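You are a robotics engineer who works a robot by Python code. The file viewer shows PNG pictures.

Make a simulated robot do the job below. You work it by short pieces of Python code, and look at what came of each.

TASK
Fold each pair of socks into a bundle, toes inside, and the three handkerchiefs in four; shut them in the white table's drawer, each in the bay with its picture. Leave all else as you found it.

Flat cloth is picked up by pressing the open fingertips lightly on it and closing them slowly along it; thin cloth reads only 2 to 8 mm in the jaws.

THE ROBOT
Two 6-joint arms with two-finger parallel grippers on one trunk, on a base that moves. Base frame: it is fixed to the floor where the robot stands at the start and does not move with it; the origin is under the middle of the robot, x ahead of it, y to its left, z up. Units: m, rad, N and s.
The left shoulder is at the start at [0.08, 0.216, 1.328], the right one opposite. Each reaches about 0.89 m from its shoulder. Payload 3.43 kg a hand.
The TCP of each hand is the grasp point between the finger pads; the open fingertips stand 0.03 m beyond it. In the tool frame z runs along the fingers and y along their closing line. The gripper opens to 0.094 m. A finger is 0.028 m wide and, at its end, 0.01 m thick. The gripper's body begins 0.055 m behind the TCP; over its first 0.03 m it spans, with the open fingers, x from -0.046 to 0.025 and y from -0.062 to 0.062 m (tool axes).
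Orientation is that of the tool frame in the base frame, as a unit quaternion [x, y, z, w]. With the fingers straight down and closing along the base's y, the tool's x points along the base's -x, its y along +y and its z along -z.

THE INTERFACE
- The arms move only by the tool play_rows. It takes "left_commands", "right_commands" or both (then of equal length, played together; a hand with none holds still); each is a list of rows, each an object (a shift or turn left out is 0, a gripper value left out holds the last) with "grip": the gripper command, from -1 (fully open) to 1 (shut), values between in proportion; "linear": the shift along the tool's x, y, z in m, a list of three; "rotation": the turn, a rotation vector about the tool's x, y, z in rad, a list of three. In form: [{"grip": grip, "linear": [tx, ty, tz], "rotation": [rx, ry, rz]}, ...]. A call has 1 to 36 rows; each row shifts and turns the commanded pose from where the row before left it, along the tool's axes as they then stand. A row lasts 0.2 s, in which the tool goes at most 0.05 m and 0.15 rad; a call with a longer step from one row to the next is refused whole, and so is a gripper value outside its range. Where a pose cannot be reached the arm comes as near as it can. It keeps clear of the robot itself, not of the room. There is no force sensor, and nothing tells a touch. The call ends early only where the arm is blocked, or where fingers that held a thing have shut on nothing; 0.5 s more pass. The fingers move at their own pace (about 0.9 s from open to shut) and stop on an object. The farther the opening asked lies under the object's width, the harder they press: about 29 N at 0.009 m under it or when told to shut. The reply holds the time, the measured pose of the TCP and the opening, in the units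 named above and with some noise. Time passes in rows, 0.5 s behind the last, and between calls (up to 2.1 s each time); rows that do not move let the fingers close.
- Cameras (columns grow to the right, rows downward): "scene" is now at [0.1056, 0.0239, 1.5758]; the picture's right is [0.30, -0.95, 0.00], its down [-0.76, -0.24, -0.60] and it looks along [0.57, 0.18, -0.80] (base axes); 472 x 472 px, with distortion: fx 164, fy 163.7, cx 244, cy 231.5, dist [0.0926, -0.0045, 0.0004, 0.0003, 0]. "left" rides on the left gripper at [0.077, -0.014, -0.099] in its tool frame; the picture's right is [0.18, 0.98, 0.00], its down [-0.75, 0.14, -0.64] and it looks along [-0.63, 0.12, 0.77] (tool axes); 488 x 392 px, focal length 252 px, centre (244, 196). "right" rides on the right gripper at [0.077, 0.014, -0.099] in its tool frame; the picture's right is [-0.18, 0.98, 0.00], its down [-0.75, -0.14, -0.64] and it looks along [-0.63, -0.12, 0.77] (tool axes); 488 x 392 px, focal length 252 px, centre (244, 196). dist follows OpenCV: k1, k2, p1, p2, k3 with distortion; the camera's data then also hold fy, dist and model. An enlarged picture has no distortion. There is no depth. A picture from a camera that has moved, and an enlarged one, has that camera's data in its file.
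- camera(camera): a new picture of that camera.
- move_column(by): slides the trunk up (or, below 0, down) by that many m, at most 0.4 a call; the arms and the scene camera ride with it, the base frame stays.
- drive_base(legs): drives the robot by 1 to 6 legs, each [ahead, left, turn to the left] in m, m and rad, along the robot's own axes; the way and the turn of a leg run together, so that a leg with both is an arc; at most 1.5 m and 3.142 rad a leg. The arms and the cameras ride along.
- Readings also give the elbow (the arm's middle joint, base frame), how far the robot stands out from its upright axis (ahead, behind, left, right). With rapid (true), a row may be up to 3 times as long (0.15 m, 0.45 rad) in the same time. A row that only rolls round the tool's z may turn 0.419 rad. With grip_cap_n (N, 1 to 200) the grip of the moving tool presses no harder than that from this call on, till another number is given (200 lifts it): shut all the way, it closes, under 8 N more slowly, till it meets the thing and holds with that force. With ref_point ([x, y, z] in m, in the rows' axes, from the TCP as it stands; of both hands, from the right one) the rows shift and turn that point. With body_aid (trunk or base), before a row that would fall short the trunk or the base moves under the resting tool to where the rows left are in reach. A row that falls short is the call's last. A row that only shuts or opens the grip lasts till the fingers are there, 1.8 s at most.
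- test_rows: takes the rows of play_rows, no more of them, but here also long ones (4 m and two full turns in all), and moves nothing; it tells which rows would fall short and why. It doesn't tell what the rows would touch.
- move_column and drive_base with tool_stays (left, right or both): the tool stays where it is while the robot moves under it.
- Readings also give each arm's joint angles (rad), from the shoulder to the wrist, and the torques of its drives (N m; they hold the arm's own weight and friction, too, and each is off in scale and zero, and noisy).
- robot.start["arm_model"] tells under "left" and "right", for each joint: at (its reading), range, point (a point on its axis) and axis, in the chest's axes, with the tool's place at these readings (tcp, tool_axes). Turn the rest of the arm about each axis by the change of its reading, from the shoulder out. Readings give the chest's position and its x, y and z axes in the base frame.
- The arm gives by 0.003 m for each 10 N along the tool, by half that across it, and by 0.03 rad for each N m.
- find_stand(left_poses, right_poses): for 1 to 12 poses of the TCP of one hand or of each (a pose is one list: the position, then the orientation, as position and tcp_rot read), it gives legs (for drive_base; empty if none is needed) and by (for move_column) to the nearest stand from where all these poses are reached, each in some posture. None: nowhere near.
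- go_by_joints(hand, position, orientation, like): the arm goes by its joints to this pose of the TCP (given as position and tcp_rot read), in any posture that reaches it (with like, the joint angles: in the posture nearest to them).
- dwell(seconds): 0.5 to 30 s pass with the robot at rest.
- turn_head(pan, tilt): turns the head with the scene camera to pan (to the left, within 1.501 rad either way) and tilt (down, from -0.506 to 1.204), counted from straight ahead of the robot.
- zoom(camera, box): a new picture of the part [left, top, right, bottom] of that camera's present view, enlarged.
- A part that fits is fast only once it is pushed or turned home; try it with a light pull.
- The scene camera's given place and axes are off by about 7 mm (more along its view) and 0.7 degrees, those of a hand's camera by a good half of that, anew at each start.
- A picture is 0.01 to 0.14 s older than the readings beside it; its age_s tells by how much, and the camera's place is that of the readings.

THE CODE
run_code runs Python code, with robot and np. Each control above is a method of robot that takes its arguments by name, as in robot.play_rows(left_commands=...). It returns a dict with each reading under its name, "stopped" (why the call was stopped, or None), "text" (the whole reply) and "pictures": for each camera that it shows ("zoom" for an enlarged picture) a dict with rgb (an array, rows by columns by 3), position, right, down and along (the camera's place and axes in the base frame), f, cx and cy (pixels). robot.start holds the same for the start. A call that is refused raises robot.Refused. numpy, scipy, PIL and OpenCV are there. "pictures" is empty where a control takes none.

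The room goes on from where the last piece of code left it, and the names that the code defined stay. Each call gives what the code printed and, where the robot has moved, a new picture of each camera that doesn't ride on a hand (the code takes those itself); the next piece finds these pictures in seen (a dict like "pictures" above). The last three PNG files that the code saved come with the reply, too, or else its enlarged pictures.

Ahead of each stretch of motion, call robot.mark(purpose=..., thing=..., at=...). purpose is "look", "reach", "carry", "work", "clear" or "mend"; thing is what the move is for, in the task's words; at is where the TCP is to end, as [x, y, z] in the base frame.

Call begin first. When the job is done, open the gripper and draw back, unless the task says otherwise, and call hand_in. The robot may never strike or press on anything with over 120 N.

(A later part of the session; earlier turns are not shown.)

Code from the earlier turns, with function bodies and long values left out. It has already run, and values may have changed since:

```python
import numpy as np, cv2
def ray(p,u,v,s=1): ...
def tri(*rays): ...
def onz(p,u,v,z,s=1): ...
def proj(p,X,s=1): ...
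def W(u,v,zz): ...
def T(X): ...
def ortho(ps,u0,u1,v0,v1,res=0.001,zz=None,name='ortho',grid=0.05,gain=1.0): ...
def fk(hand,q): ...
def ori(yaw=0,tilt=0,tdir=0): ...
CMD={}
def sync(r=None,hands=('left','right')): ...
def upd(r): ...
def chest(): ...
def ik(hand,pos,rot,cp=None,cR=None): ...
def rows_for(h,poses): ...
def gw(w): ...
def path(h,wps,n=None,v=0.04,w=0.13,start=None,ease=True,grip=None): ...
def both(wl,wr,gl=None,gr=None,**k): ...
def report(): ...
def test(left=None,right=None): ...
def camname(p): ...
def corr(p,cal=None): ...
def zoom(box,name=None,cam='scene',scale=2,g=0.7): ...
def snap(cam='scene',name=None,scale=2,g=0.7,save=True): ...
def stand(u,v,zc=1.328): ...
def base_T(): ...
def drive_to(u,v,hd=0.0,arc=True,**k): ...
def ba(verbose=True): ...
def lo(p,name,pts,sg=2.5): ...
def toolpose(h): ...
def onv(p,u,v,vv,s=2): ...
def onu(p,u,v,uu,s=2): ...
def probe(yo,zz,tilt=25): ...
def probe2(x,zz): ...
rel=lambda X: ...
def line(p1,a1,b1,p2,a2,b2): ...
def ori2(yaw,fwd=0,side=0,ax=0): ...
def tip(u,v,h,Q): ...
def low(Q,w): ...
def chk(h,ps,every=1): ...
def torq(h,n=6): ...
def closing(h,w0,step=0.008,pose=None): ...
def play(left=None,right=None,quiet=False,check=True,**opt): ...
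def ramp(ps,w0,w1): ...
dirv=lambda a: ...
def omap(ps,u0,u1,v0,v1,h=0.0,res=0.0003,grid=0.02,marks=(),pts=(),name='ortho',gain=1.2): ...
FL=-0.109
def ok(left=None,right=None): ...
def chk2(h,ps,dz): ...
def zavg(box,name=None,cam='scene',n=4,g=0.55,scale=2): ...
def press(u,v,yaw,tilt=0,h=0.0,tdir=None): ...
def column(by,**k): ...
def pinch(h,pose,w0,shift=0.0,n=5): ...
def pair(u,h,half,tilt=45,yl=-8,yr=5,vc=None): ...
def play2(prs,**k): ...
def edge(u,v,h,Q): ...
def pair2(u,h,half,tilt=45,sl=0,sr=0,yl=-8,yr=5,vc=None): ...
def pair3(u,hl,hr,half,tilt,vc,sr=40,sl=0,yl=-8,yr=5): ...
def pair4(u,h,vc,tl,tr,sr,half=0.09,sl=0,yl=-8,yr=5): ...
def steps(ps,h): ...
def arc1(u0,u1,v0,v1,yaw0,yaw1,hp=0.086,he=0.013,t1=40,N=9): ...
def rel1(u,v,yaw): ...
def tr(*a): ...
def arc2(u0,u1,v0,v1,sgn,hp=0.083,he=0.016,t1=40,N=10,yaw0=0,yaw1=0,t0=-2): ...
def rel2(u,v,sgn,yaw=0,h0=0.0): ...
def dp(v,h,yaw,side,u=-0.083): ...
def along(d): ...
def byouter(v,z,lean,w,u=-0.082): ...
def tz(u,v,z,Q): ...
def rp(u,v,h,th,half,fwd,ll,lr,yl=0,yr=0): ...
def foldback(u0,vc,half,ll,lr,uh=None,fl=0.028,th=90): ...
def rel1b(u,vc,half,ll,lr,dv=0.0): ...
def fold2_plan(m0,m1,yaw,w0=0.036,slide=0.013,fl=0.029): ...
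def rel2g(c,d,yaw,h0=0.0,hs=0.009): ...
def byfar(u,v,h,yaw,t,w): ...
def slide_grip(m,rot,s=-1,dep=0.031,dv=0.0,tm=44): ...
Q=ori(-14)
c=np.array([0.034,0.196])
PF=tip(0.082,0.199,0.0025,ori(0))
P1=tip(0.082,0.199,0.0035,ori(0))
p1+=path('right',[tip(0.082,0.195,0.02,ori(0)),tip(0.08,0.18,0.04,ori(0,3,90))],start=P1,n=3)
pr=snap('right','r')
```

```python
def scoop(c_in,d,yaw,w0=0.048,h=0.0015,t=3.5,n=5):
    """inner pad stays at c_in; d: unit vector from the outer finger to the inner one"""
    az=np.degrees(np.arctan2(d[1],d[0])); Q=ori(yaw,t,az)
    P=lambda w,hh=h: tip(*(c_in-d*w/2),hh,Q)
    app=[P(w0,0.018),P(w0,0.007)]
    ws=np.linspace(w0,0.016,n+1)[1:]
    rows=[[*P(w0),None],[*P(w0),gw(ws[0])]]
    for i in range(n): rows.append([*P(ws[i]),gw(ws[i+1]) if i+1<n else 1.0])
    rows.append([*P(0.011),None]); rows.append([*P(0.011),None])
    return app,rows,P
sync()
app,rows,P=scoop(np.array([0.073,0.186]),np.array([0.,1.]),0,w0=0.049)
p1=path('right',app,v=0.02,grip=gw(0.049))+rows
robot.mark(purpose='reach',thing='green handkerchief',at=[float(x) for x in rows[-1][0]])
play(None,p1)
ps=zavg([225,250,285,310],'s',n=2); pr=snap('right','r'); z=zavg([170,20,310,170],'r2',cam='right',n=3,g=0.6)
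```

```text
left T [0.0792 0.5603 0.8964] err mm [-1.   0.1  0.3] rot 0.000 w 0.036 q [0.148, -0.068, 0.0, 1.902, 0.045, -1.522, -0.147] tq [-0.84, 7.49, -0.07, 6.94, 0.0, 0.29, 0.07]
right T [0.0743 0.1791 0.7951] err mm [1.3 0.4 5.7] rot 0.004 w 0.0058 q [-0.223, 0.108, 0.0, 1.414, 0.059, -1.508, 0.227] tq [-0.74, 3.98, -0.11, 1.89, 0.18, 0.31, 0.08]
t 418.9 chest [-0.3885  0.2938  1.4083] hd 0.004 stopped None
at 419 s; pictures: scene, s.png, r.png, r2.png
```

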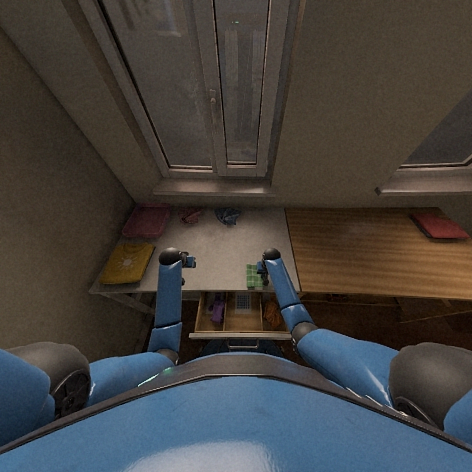

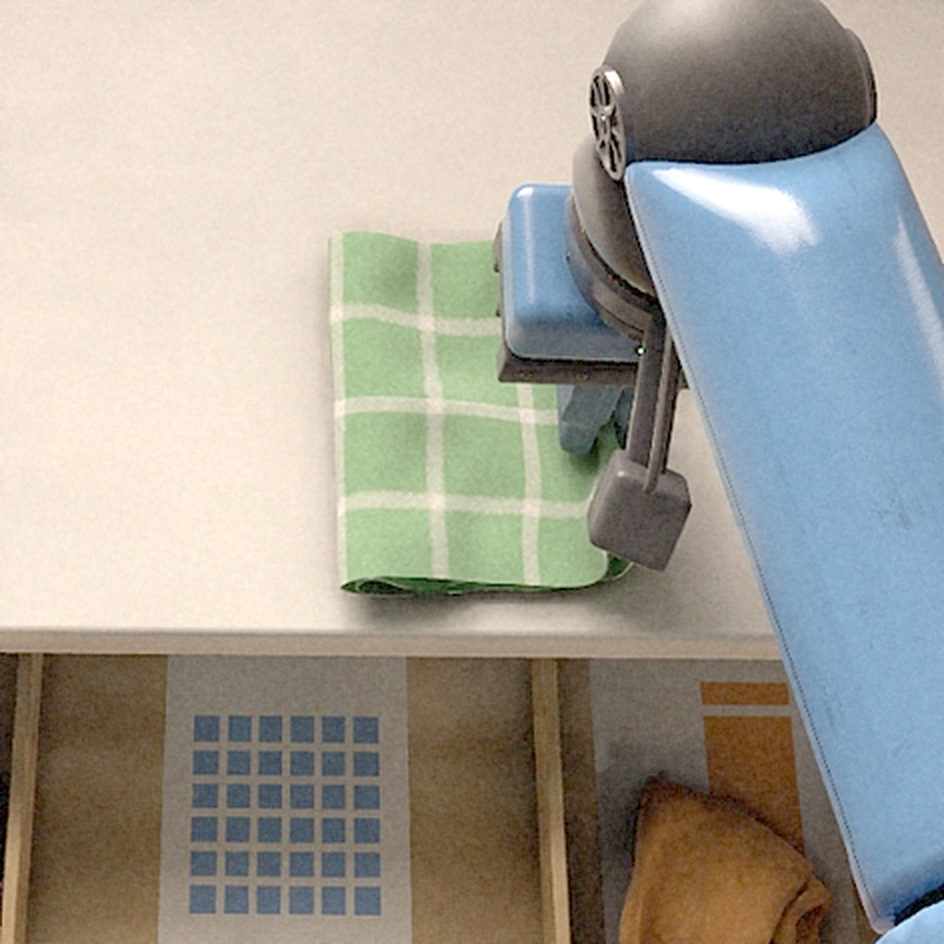

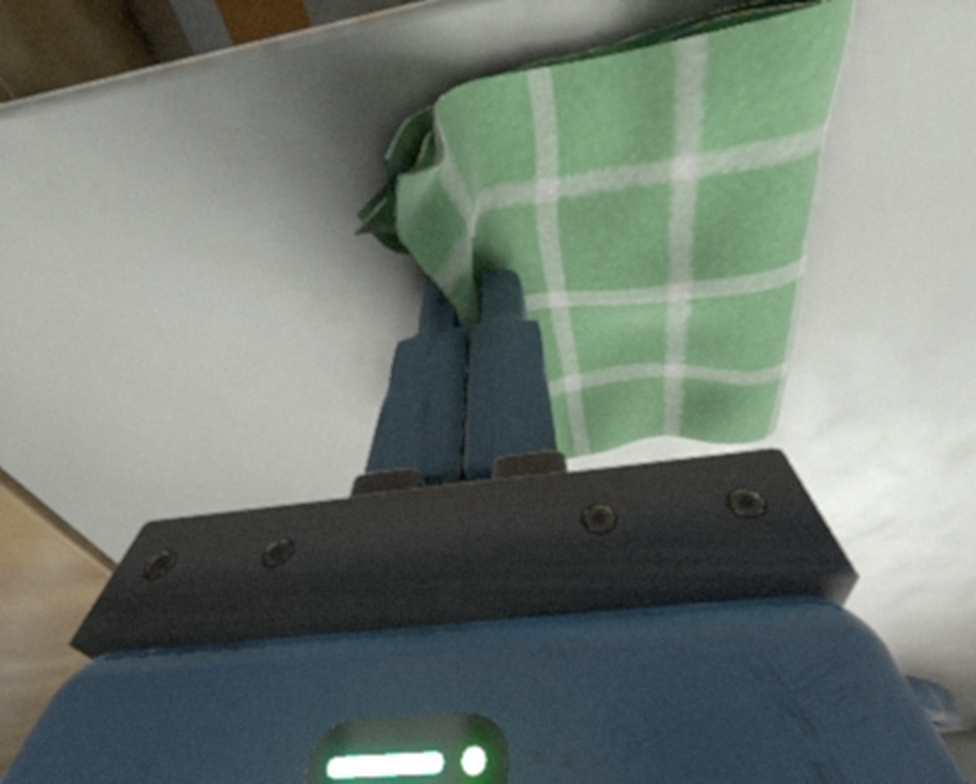

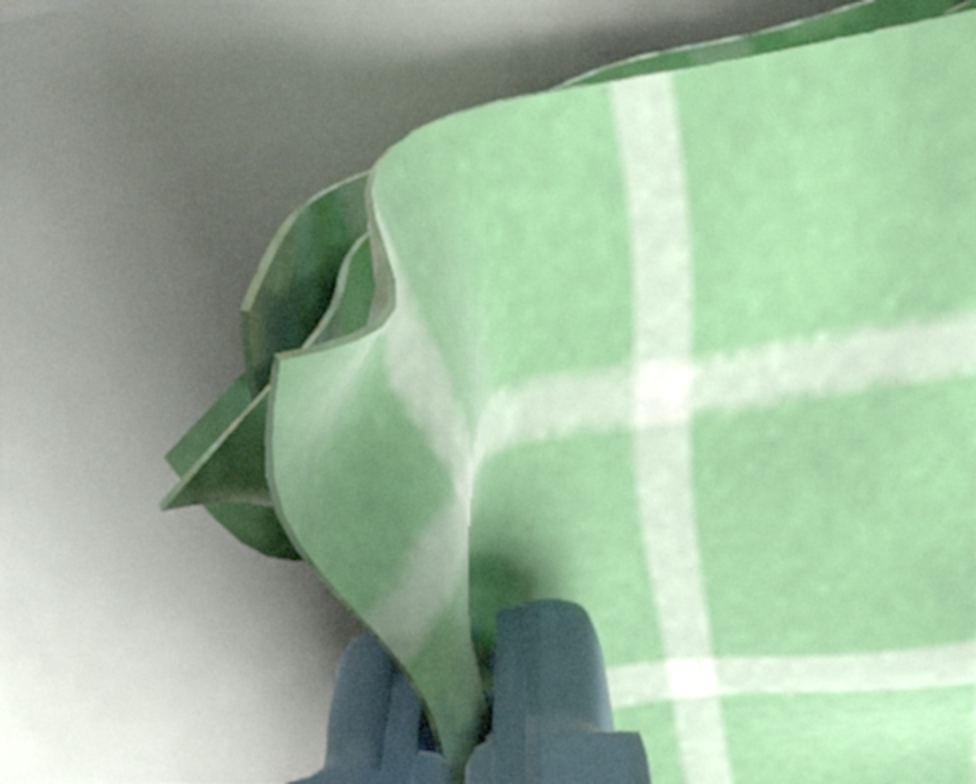

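```python
sync()
p1=path('right',[tip(0.073,0.186,0.025,ori(0,8,90)),tip(0.07,0.20,0.05,ori(0,14,90))],v=0.018)
robot.mark(purpose='carry',thing='green handkerchief',at=[float(x) for x in dp(0.24,-0.097,0,15)[0]])
play(None,p1)
ps=zavg([225,250,285,310],'s',n=2); pr=snap('right','r'); z=zavg([170,20,310,170],'r2',cam='right',n=3,g=0.6)
```

```text
left T [0.0803 0.5603 0.8961] err mm [ 1.  -0.  -0.3] rot 0.002 w 0.036 q [0.148, -0.068, 0.0, 1.902, 0.045, -1.522, -0.147] tq [-0.91, 7.39, -0.1, 6.81, 0.0, 0.32, 0.06]
right T [0.0693 0.1926 0.8318] err mm [-0.7 -0.1 -5.3] rot 0.005 w 0.0032 q [-0.164, 0.07, 0.0, 1.559, 0.244, -1.588, 0.175] tq [0.13, 7.87, 0.0, 5.39, 0.28, 0.2, 0.03]
t 420.3 chest [-0.3868  0.2937  1.4082] hd 0.004 stopped None
at 420 s; pictures: scene, s.png, r.png, r2.png
```

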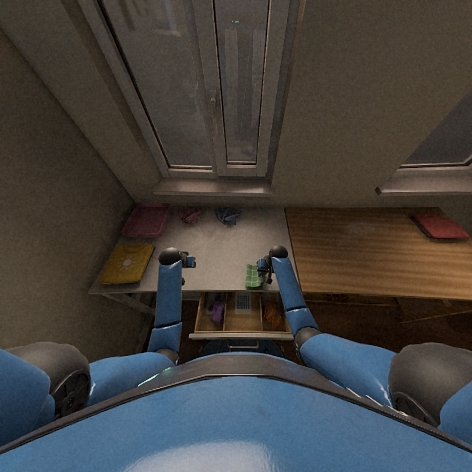

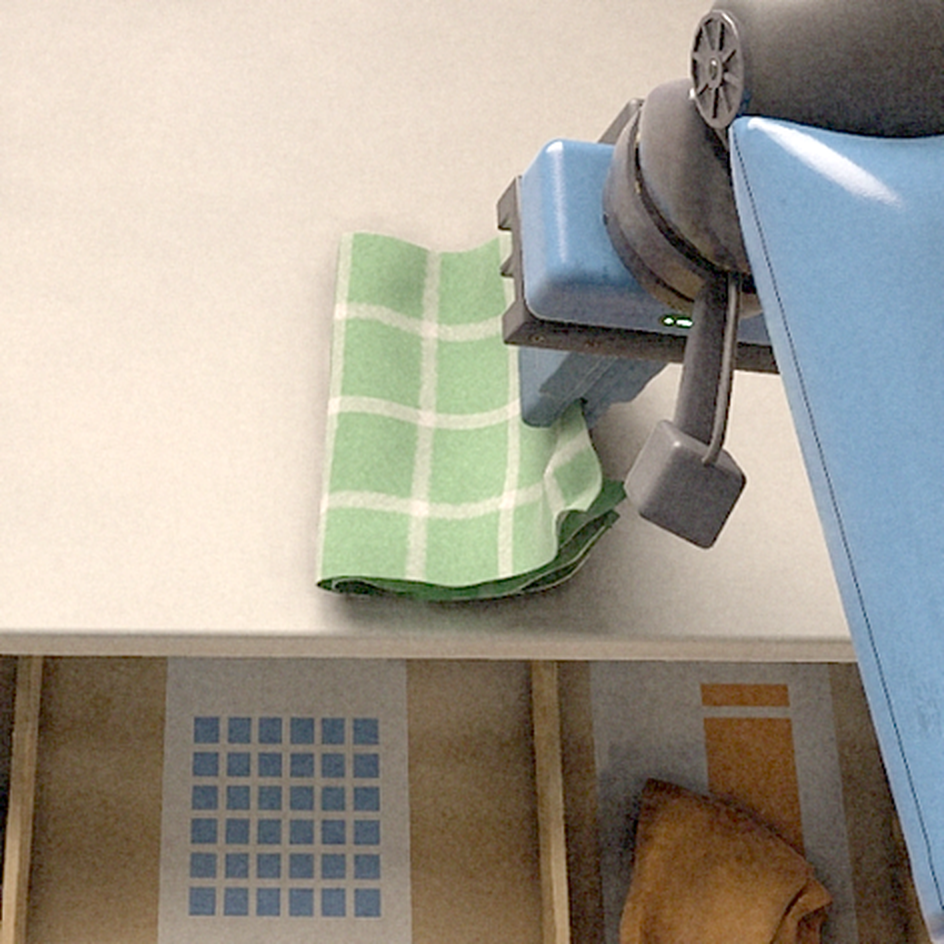

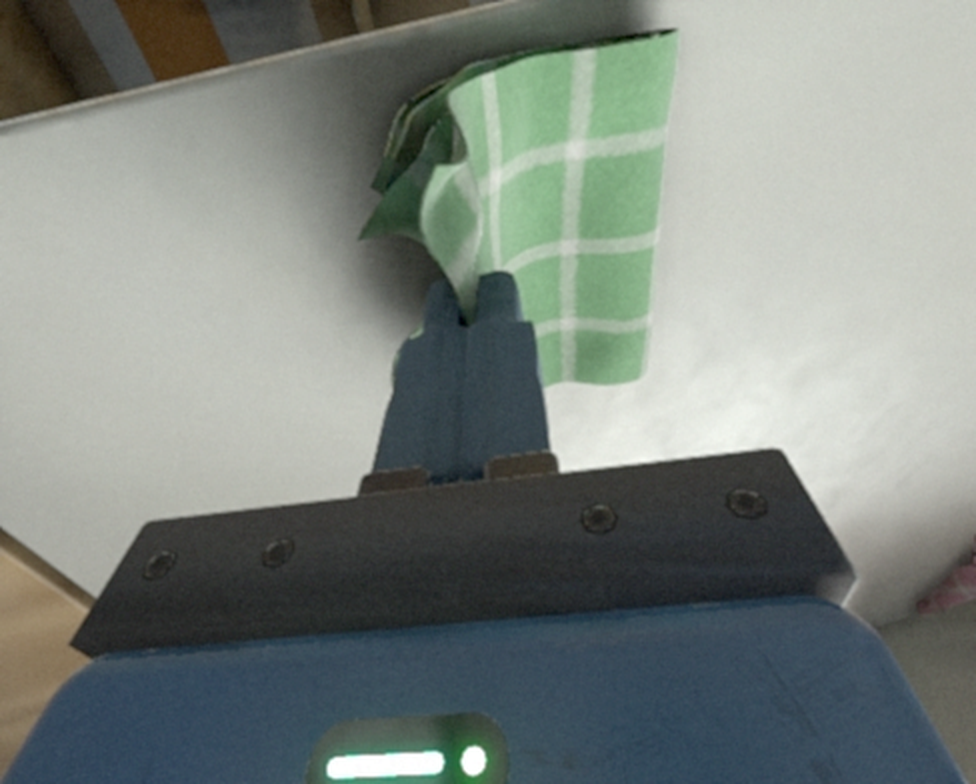

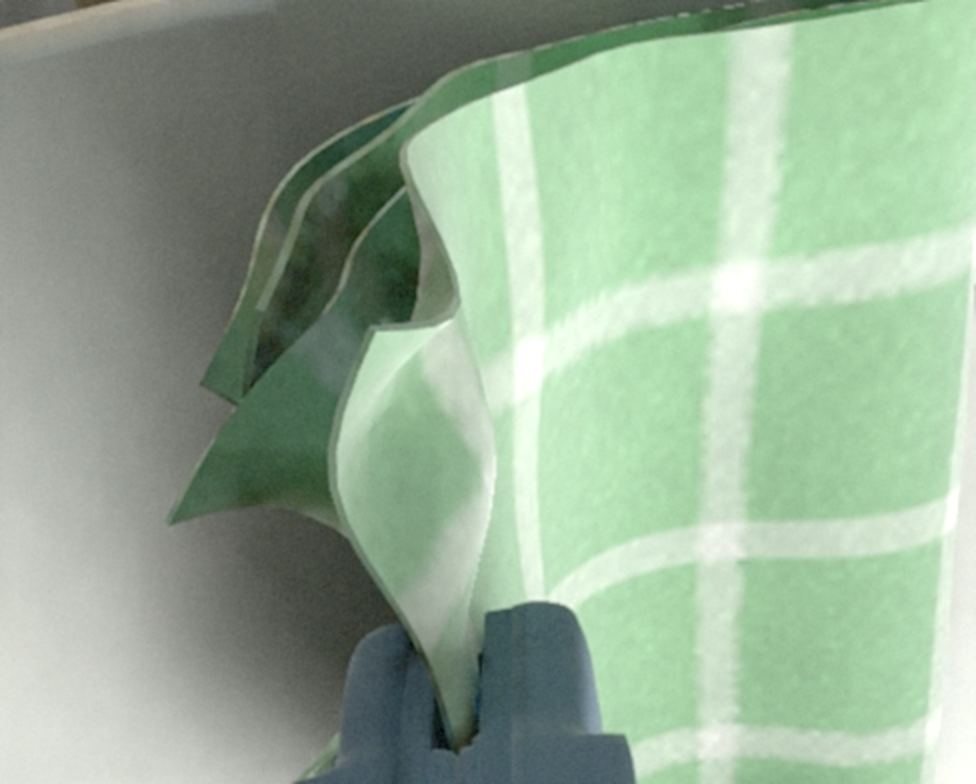

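```python
sync()
z1=zavg([254,268,274,292],'s',n=6,g=0.5)
print('low corner',tr((ps,620,517),(pr,373,187)))
print('third corner',tr((ps,625,483),(pr,358,238)))
print('spine near',tr((ps,317,583),(pr,678,30)))
pl=snap('left','l')
```

```text
low corner (array([0.023, 0.18 , 0.807]), 0.0006)
third corner (array([0.058, 0.168, 0.739]), 0.0005)
spine near (array([0.013, 0.279, 0.769]), 0.0004)
at 420 s; pictures: s.png, l.png
```

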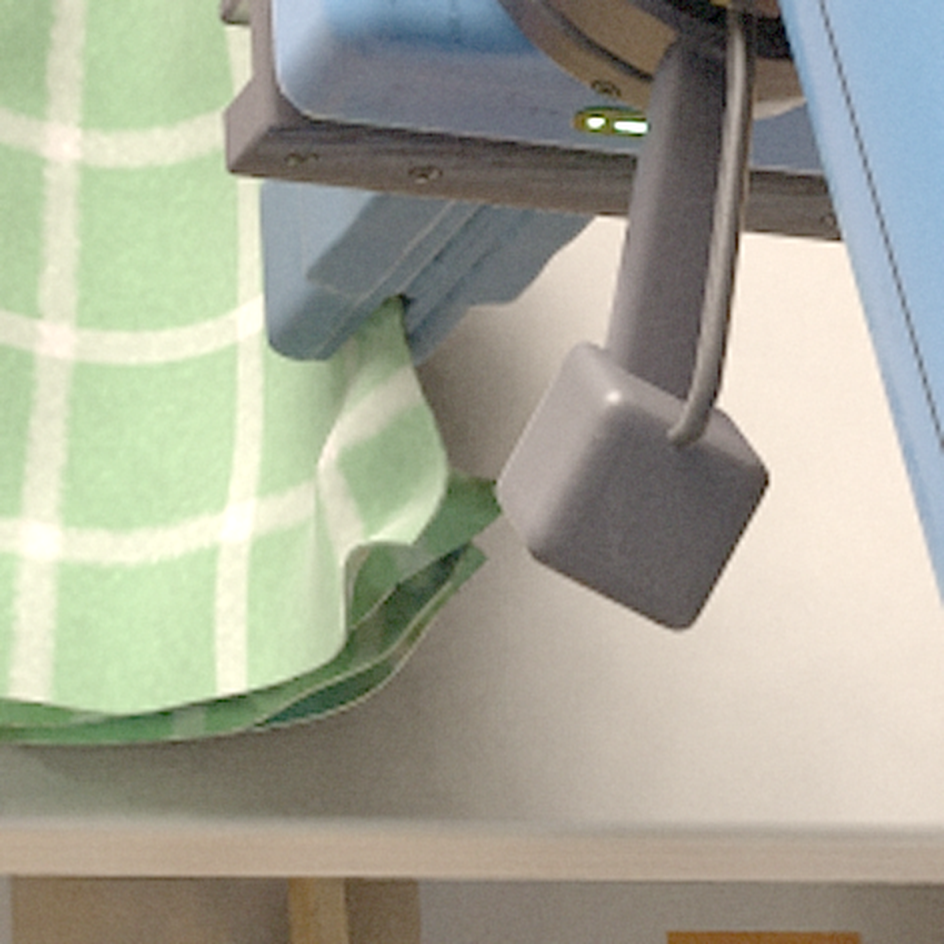

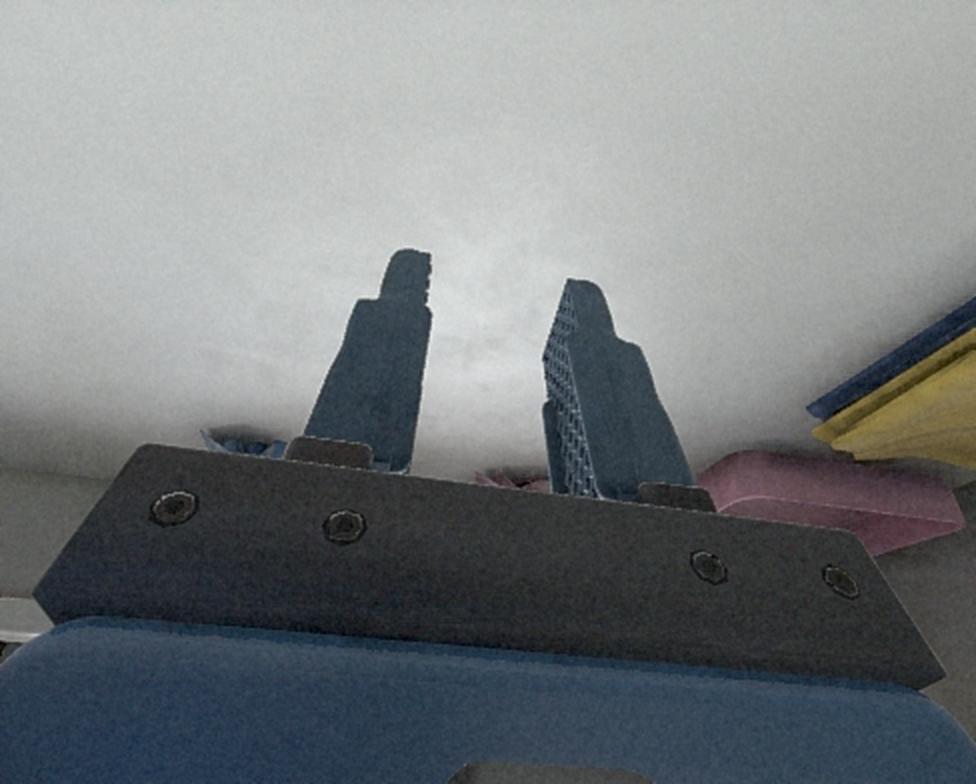

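```python
wp=[tip(0.055,0.235,0.085,ori2(0,3,22)),tip(0.0,0.27,0.105,ori2(0,4,26)),tip(-0.068,0.305,0.09,ori2(0,2,28)),dp(0.335,0.02,0,28,u=-0.088)]
p1=path('right',wp,v=0.026)
print(len(p1),ok(None,p1))
robot.mark(purpose='carry',thing='green handkerchief',at=[float(x) for x in dp(0.24,-0.097,0,15)[0]])
play(None,p1)
ps=zavg([215,285,275,335],'s',n=2); pr=snap('right','r')
```

```text
12 (True, 'every row is in reach')
left T [0.0801 0.5603 0.8961] err mm [-0.2 -0.   0. ] rot 0.002 w 0.036 q [0.148, -0.068, 0.0, 1.902, 0.045, -1.522, -0.147] tq [-0.79, 7.61, -0.1, 6.83, 0.01, 0.31, 0.04]
right T [-0.0882  0.3209  0.8042] err mm [-0.2 -0.  -0.3] rot 0.005 w 0.0032 q [-0.592, -0.243, 0.0, 1.735, 0.419, -1.23, 0.508] tq [0.18, 2.81, -0.23, 6.15, 0.46, 0.3, 0.01]
t 423.3 chest [-0.3872  0.2937  1.4082] hd 0.004 stopped None
at 424 s; pictures: scene, s.png, r.png
```

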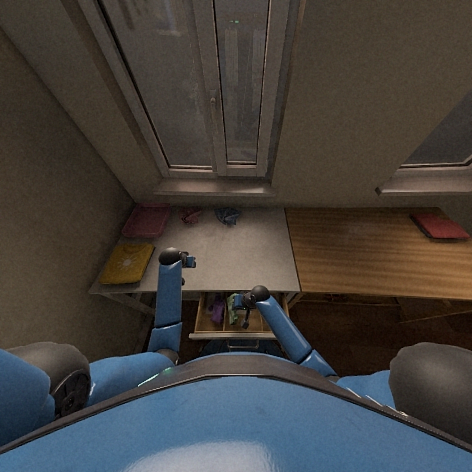

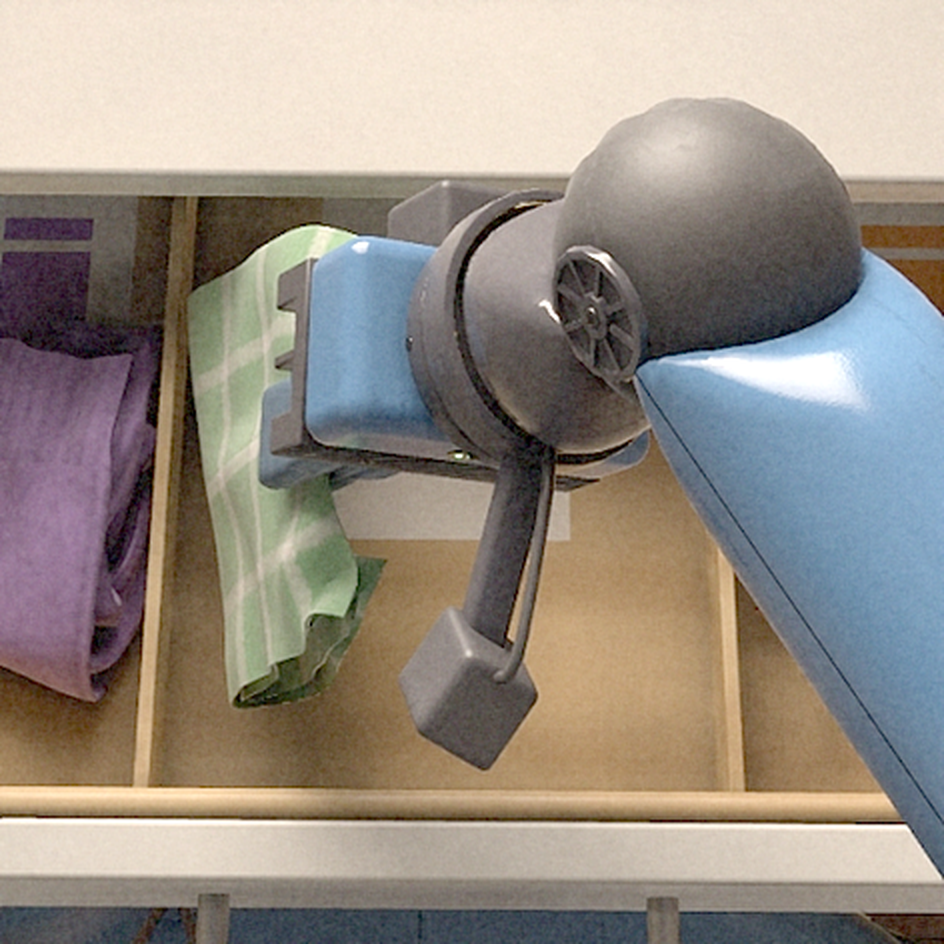

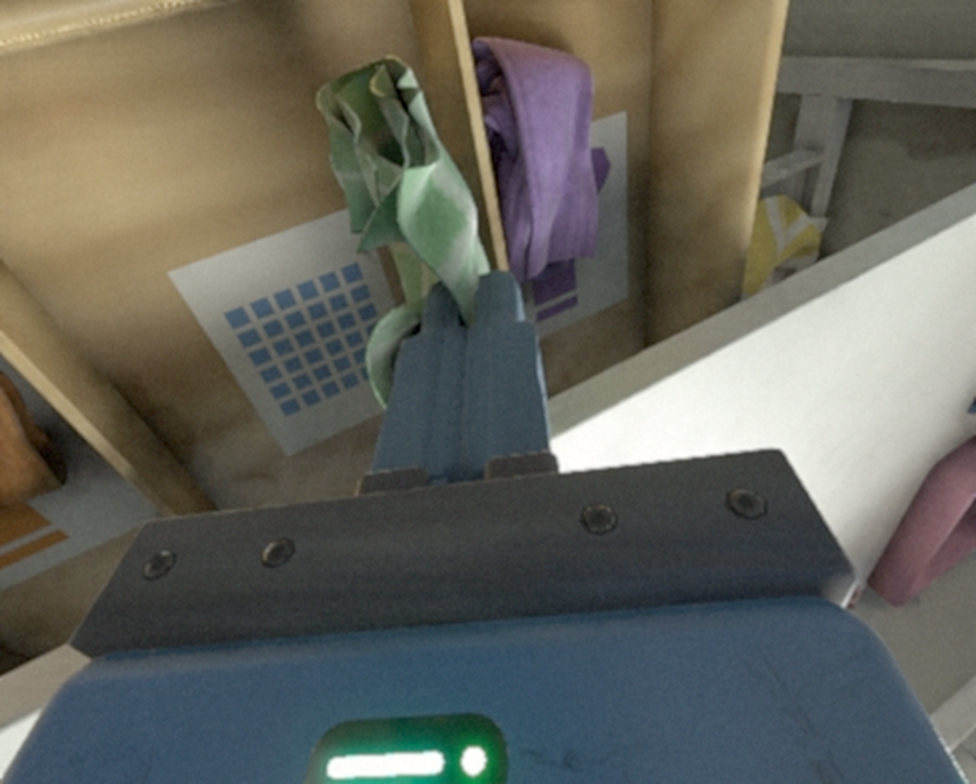

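```python
U=-0.088
wp=[dp(0.334,-0.012,0,28,U),dp(0.32,-0.028,0,28,U),dp(0.297,-0.048,0,27,U),dp(0.275,-0.073,0,25,U),dp(0.263,-0.09,0,22,U),dp(0.261,-0.095,0,21,U)]
p1=path('right',wp,v=0.016)
print(len(p1),ok(None,p1)); chk('right',p1[-1:])
robot.mark(purpose='carry',thing='green handkerchief',at=[float(x) for x in wp[-1][0]])
play(None,p1)
ps=zavg([218,290,272,336],'s',n=2); pr=snap('right','r')
```

```text
10 (True, 'every row is in reach')
0 [-0.088  0.25   0.691] [-0.42 -0.2   1.35 -0.39 -1.03 -0.24] 0.578 el [-0.34  0.06  1.05]
left T [0.0803 0.5603 0.896 ] err mm [ 0.   0.  -0.1] rot 0.000 w 0.036 q [0.148, -0.068, 0.0, 1.902, 0.045, -1.522, -0.147] tq [-0.77, 7.53, -0.1, 6.78, 0.01, 0.32, 0.05]
right T [-0.0872  0.25    0.6907] err mm [ 0.8 -0.3 -0.3] rot 0.002 w 0.0032 q [-0.417, -0.197, 0.0, 1.347, 0.391, -1.033, 0.239] tq [-0.3, 2.84, 0.04, 4.17, 0.29, 0.19, 0.07]
t 426.2 chest [-0.3868  0.2938  1.4082] hd 0.004 stopped None
at 426 s; pictures: scene, s.png, r.png
```

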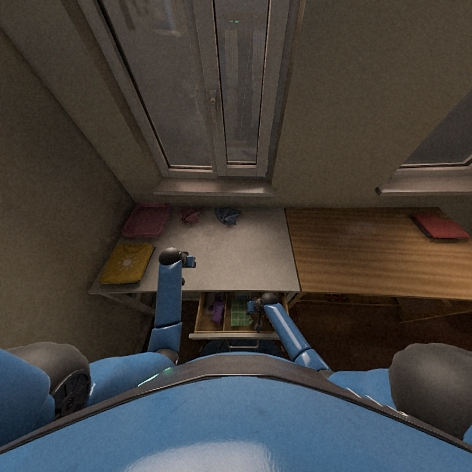

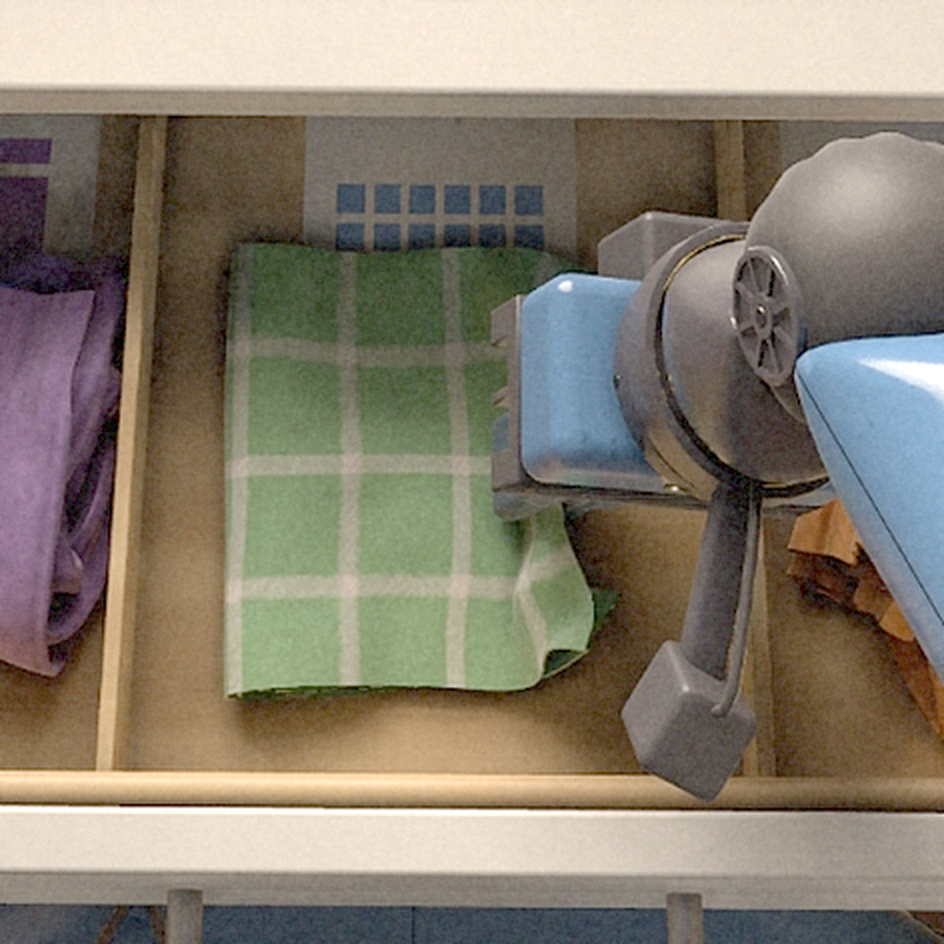

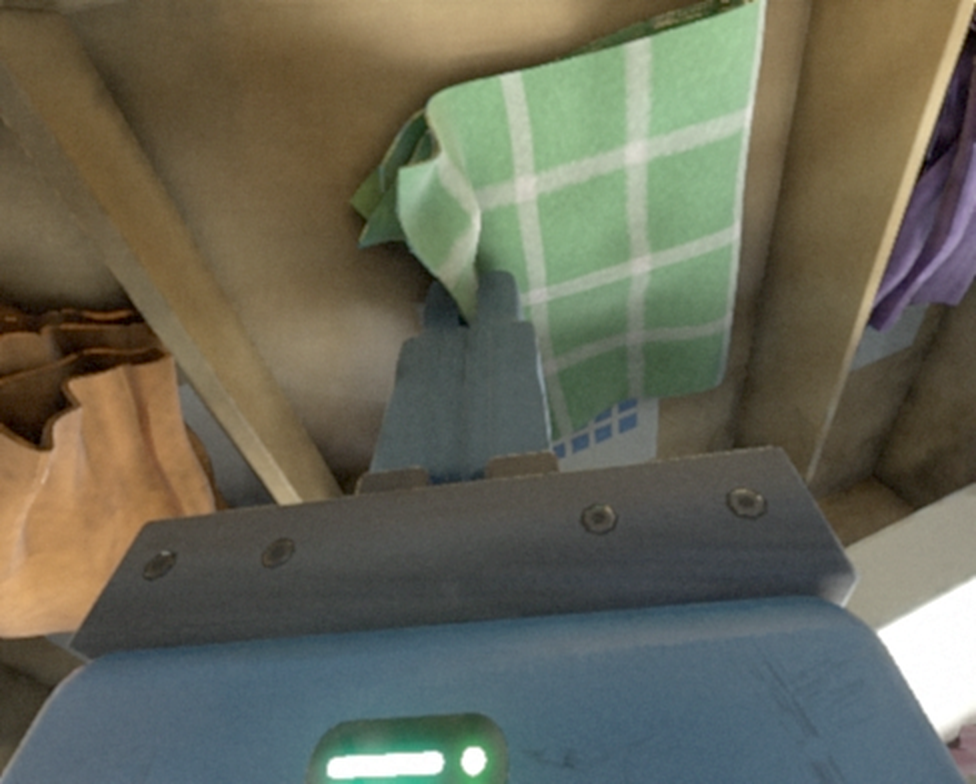

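```python
def rel_drawer(vin,hf,U=-0.088):
    """vin: inner pad's v; hf: height of the surface under the piece"""
    s=[(vin-0.004,0.017,16,0.026),(vin-0.013,0.020,10,0.044),(vin-0.021,0.020,5,None),(vin-0.019,0.015,2,0.03),(vin-0.010,0.011,1,0.013),(vin-0.005,0.0105,1,None),(vin-0.018,0.010,1,None),(vin-0.032,0.0095,1,None)]
    out=[[*dp(v,hf+h,0,t,U),None if w is None else gw(w)] for v,h,t,w in s]
    out+=[[*dp(vin-0.032,hf+0.006,0,1,U),None]]*4+[[*dp(vin-0.032,hf+0.025,0,1,U),None]]
    return out
p1=rel_drawer(0.263,FL)
p1+=path('right',[dp(0.222,-0.04,0,6,U),dp(0.185,0.03,0,12,-0.08)],start=tuple(p1[-1][:2]),v=0.035)
print(steps(p1,'right'),ok(None,p1))
robot.mark(purpose='clear',thing='green handkerchief',at=[float(x) for x in p1[-1][0]])
play(None,p1)
ps=zavg([222,295,266,336],'s',n=4); pr=snap('right','r')
```

```text
(np.float64(0.03190093572518875), 0.10471975511965974) (True, 'every row is in reach')
left T [0.0802 0.5603 0.896 ] err mm [-0.1  0.  -0.1] rot 0.002 w 0.036 q [0.15, -0.068, 0.0, 1.902, 0.045, -1.522, -0.147] tq [-0.86, 7.55, -0.09, 6.93, -0.03, 0.3, 0.06]
right T [-0.08    0.1786  0.8169] err mm [-0.  -0.2 -0.4] rot 0.005 w 0.013 q [-0.246, -0.337, 0.0, 1.909, 0.202, -1.517, 0.244] tq [-0.38, 1.79, 0.18, 5.29, 0.2, 0.1, 0.11]
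t 430.2 chest [-0.3869  0.2937  1.4082] hd 0.004 stopped None
at 430 s; pictures: scene, s.png, r.png
```

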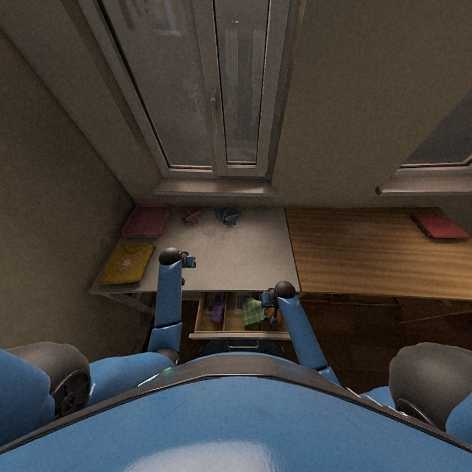

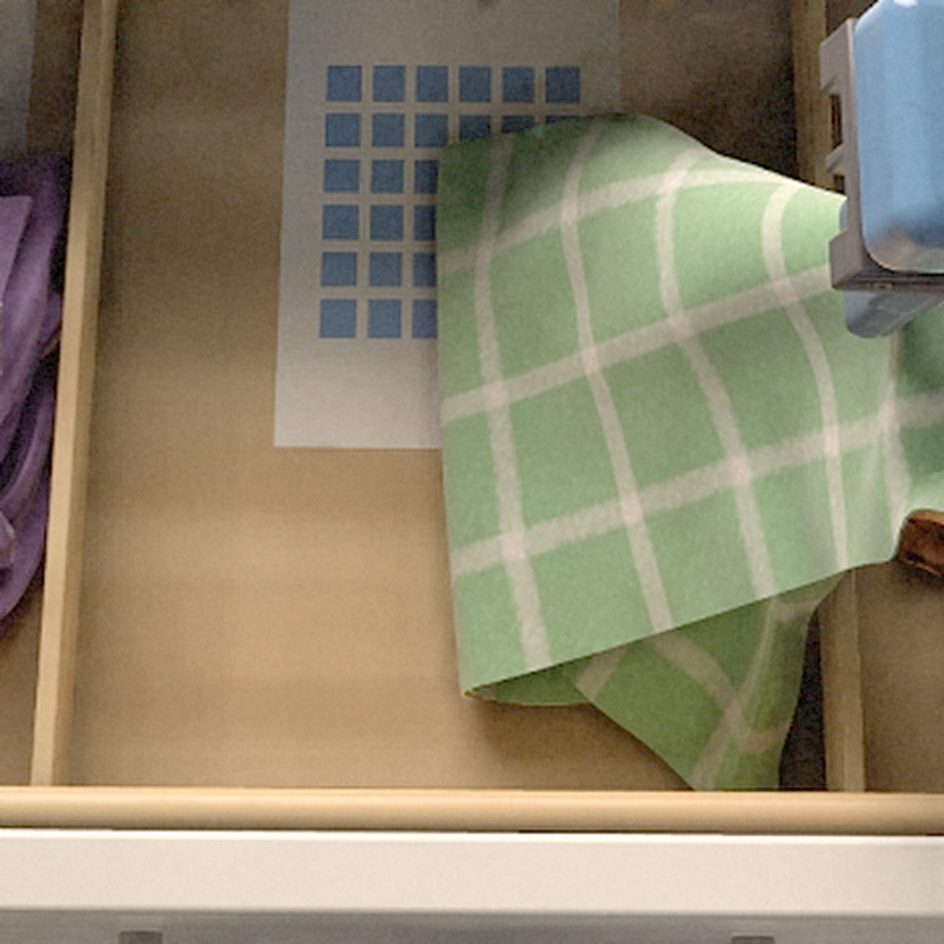

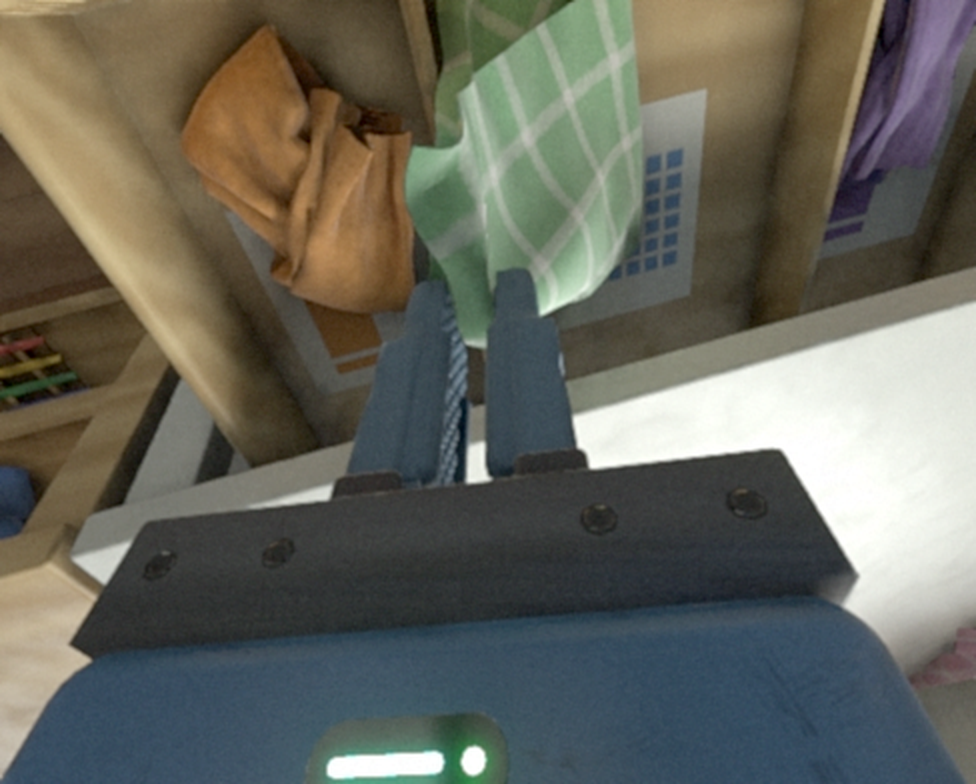

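```python
sync()
wp=[tip(-0.078,0.235,0.07,ori(-18,14,50)),tip(-0.072,0.272,0.115,ori(-55,18,10)),tip(-0.058,0.28,0.15,ori(-92,22,0)),tip(0.02,0.268,0.13,ori(-102,22,-15)),tip(0.115,0.245,0.065,ori(-105,18,-15)),tip(0.19,0.225,0.03,ori(-105,18,-15)),tip(0.238,0.212,0.015,ori(-105,20,-15))]
chk('right',wp)
p0=[[CMD['right'][0],CMD['right'][1],1.0]]
robot.mark(purpose='mend',thing='green handkerchief',at=[float(x) for x in wp[-1][0]])
r=play(None,p0)
p1=path('right',wp,v=0.028); print(len(p1),ok(None,p1))
pr=snap('right','r')
```

```text
0 [-0.083  0.229  0.857] [-0.53 -0.37  2.06 -0.08 -1.45 -0.85] 0.416 el [-0.39  0.03  1.06]
1 [-0.081  0.27   0.902] [-0.83 -0.3   2.13  0.19 -1.58 -1.77] 0.395 el [-0.36  0.02  1.05]
2 [-0.069  0.28   0.936] [-0.9  -0.25  2.18  0.3  -1.68 -2.43] 0.382 el [-0.34  0.04  1.05]
3 [0.009 0.271 0.916] [-0.72 -0.08  1.96  0.32 -1.66 -2.44] 0.441 el [-0.3   0.08  1.04]
4 [0.106 0.247 0.852] [-0.48  0.11  1.56  0.21 -1.44 -2.32] 0.537 el [-0.24  0.11  1.05]
5 [0.181 0.227 0.817] [-0.37  0.3   1.19  0.19 -1.24 -2.24] 0.605 el [-0.17  0.13  1.07]
6 [0.228 0.215 0.801] [-0.32  0.44  0.92  0.22 -1.07 -2.23] 0.643 el [-0.13  0.14  1.1 ]
left T [0.0802 0.5603 0.896 ] err mm [0. 0. 0.] rot 0.000 w 0.036 q [0.148, -0.068, 0.0, 1.902, 0.045, -1.522, -0.147] tq [-0.79, 7.64, -0.09, 6.84, 0.0, 0.31, 0.07]
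right T [-0.0798  0.1789  0.817 ] err mm [0.2 0.4 0.1] rot 0.000 w 0.0088 q [-0.248, -0.337, 0.0, 1.909, 0.201, -1.518, 0.248] tq [-0.41, 1.42, -0.13, 5.1, 0.24, 0.19, 0.0]
t 431.3 chest [-0.3869  0.2937  1.4082] hd 0.004 stopped None
26 (True, 'every row is in reach')
at 431 s; pictures: scene, r.png
```

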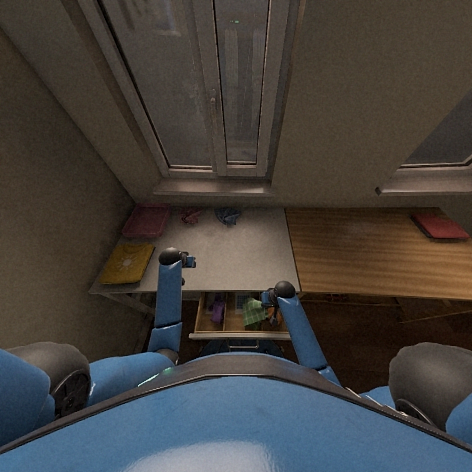

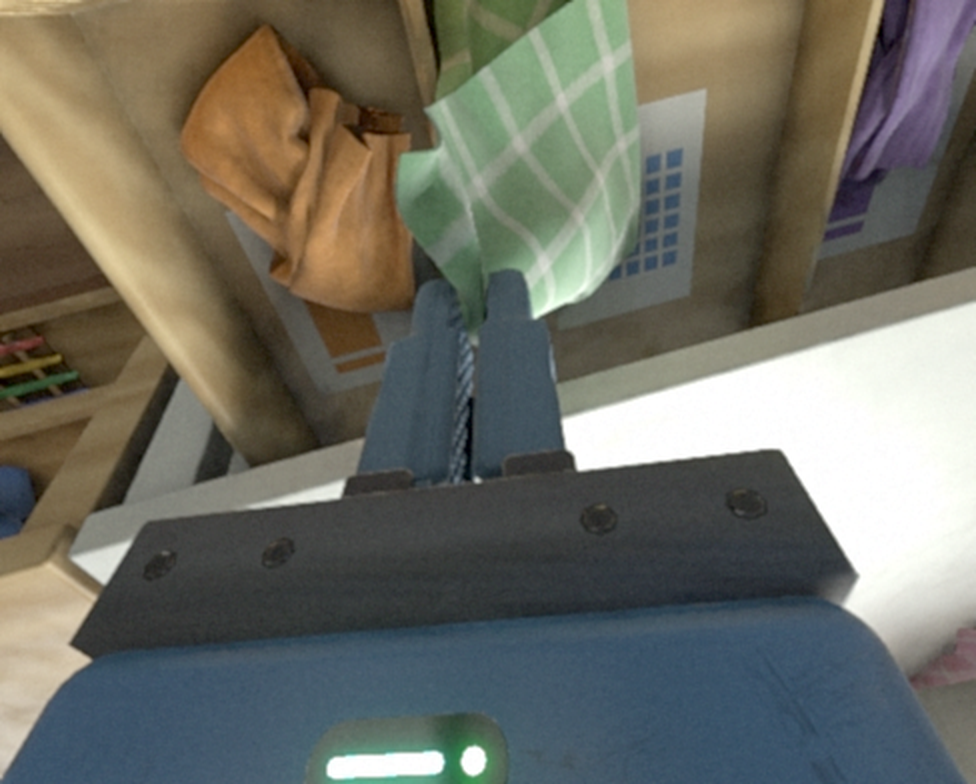

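```python
robot.mark(purpose='mend',thing='green handkerchief',at=[float(x) for x in wp[-1][0]])
play(None,p1)
ps=zavg([205,225,295,310],'s',n=2); pr=snap('right','r')
```

```text
left T [0.0803 0.5603 0.8959] err mm [ 0.1 -0.  -0.1] rot 0.002 w 0.036 q [0.148, -0.068, 0.0, 1.902, 0.045, -1.522, -0.147] tq [-0.78, 7.81, -0.08, 6.77, 0.02, 0.28, 0.05]
right T [0.2282 0.2148 0.8003] err mm [ 0.1  0.2 -0.9] rot 0.008 w 0.0022 q [-0.316, 0.449, 0.0, 0.906, -0.218, -1.077, 2.227] tq [-0.41, 12.75, -0.15, 5.29, -0.27, 0.51, 0.03]
t 437.0 chest [-0.3869  0.2939  1.4082] hd 0.004 stopped None
at 438 s; pictures: scene, s.png, r.png
```

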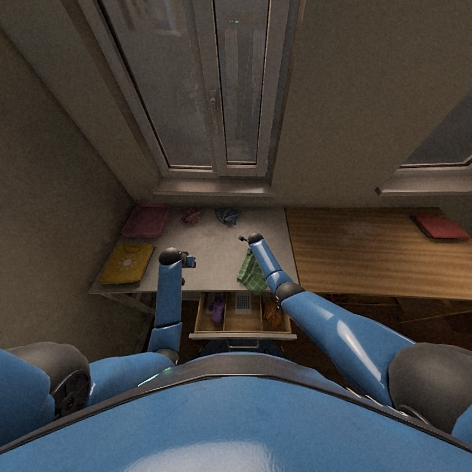

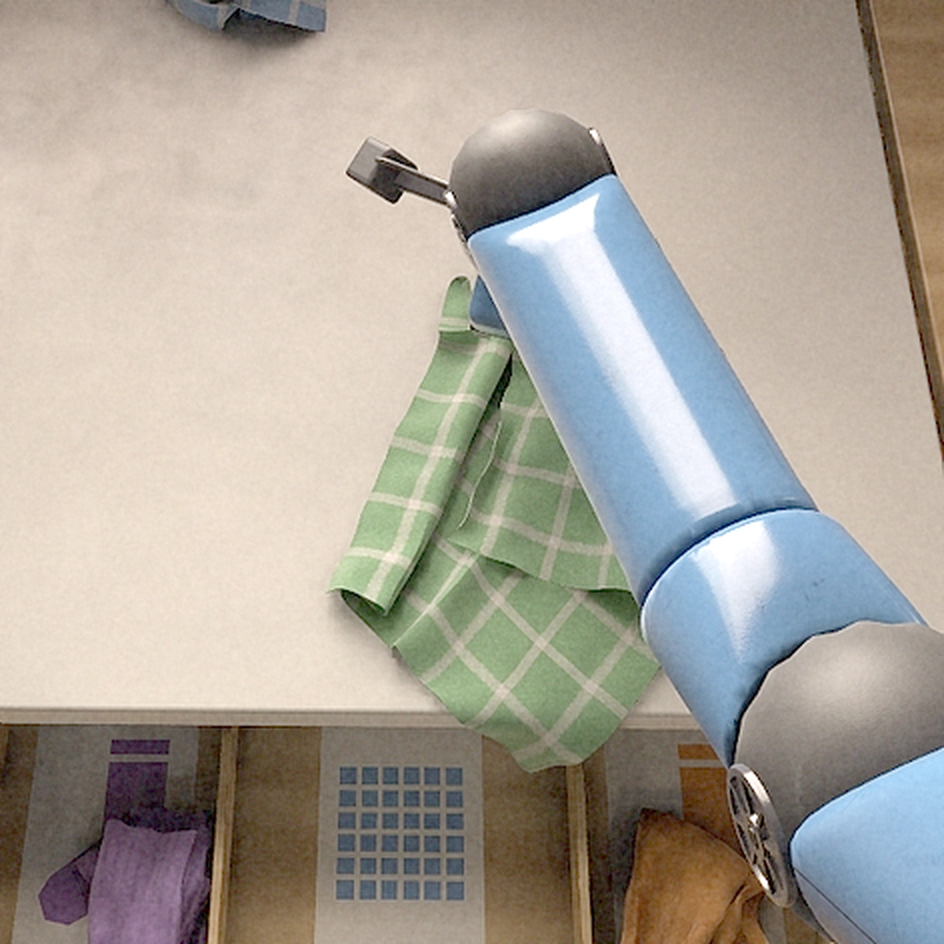

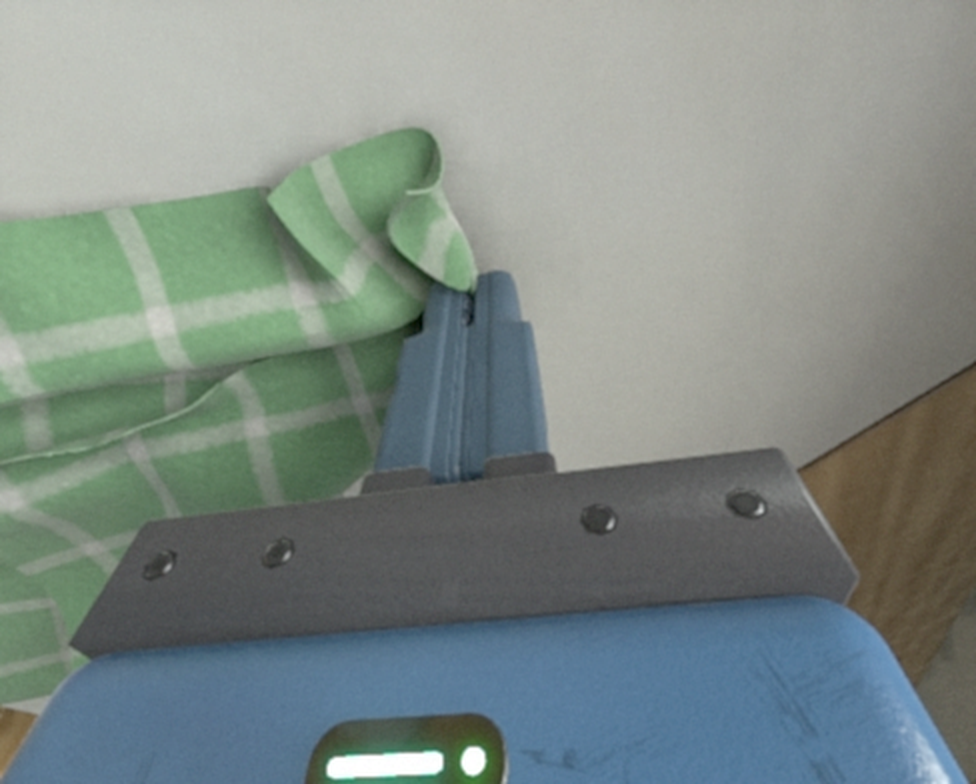

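```python
Qe=ori(-105,30,-15)
p1=path('right',[tip(0.278,0.2,0.017,Qe)],n=4)
p1+=[[*tip(0.279,0.2,0.024,Qe),gw(0.034)],[*tip(0.281,0.2,0.028,Qe),None],[*tip(0.283,0.198,0.04,Qe),None]]
p1+=path('right',[tip(0.25,0.16,0.08,ori(-85,25,-15)),tip(0.14,0.07,0.09,ori(-40,12,0))],start=tuple(p1[-1][:2]),v=0.035)
pl1=path('left',[tip(0.07,0.47,0.07,ori(-15,5,0))],n=10)
print(len(p1),steps(p1,'right'),ok(pl1,p1))
robot.mark(purpose='mend',thing='green handkerchief',at=[float(x) for x in p1[-1][0]])
play(pl1,p1)
ps=zavg([218,232,283,297],'s',n=4); pr=snap('right','r')
f=omap([ps],-0.02,0.32,0.1,0.40,h=0.004,res=0.00036,name='o1')
```

```text
17 (np.float64(0.02507899937354085), 0.12975963530347043) (True, 'every row is in reach')
left T [0.0676 0.4699 0.8587] err mm [ 0.2 -0.1  0.8] rot 0.009 w 0.036 q [-0.113, 0.007, 0.0, 1.733, -0.007, -1.648, -0.148] tq [-0.88, 8.72, -0.09, 6.69, -0.09, 0.07, 0.06]
right T [0.1342 0.0704 0.8771] err mm [ 0.4  0.4 -0.2] rot 0.008 w 0.0342 q [0.023, 0.12, 0.0, 1.644, 0.002, -1.562, 0.675] tq [-0.32, 9.0, -0.19, 5.46, -0.08, 0.26, 0.09]
t 441.5 chest [-0.387   0.2937  1.4082] hd 0.004 stopped None
at 441 s; pictures: scene, s.png, r.png, o1.png
```

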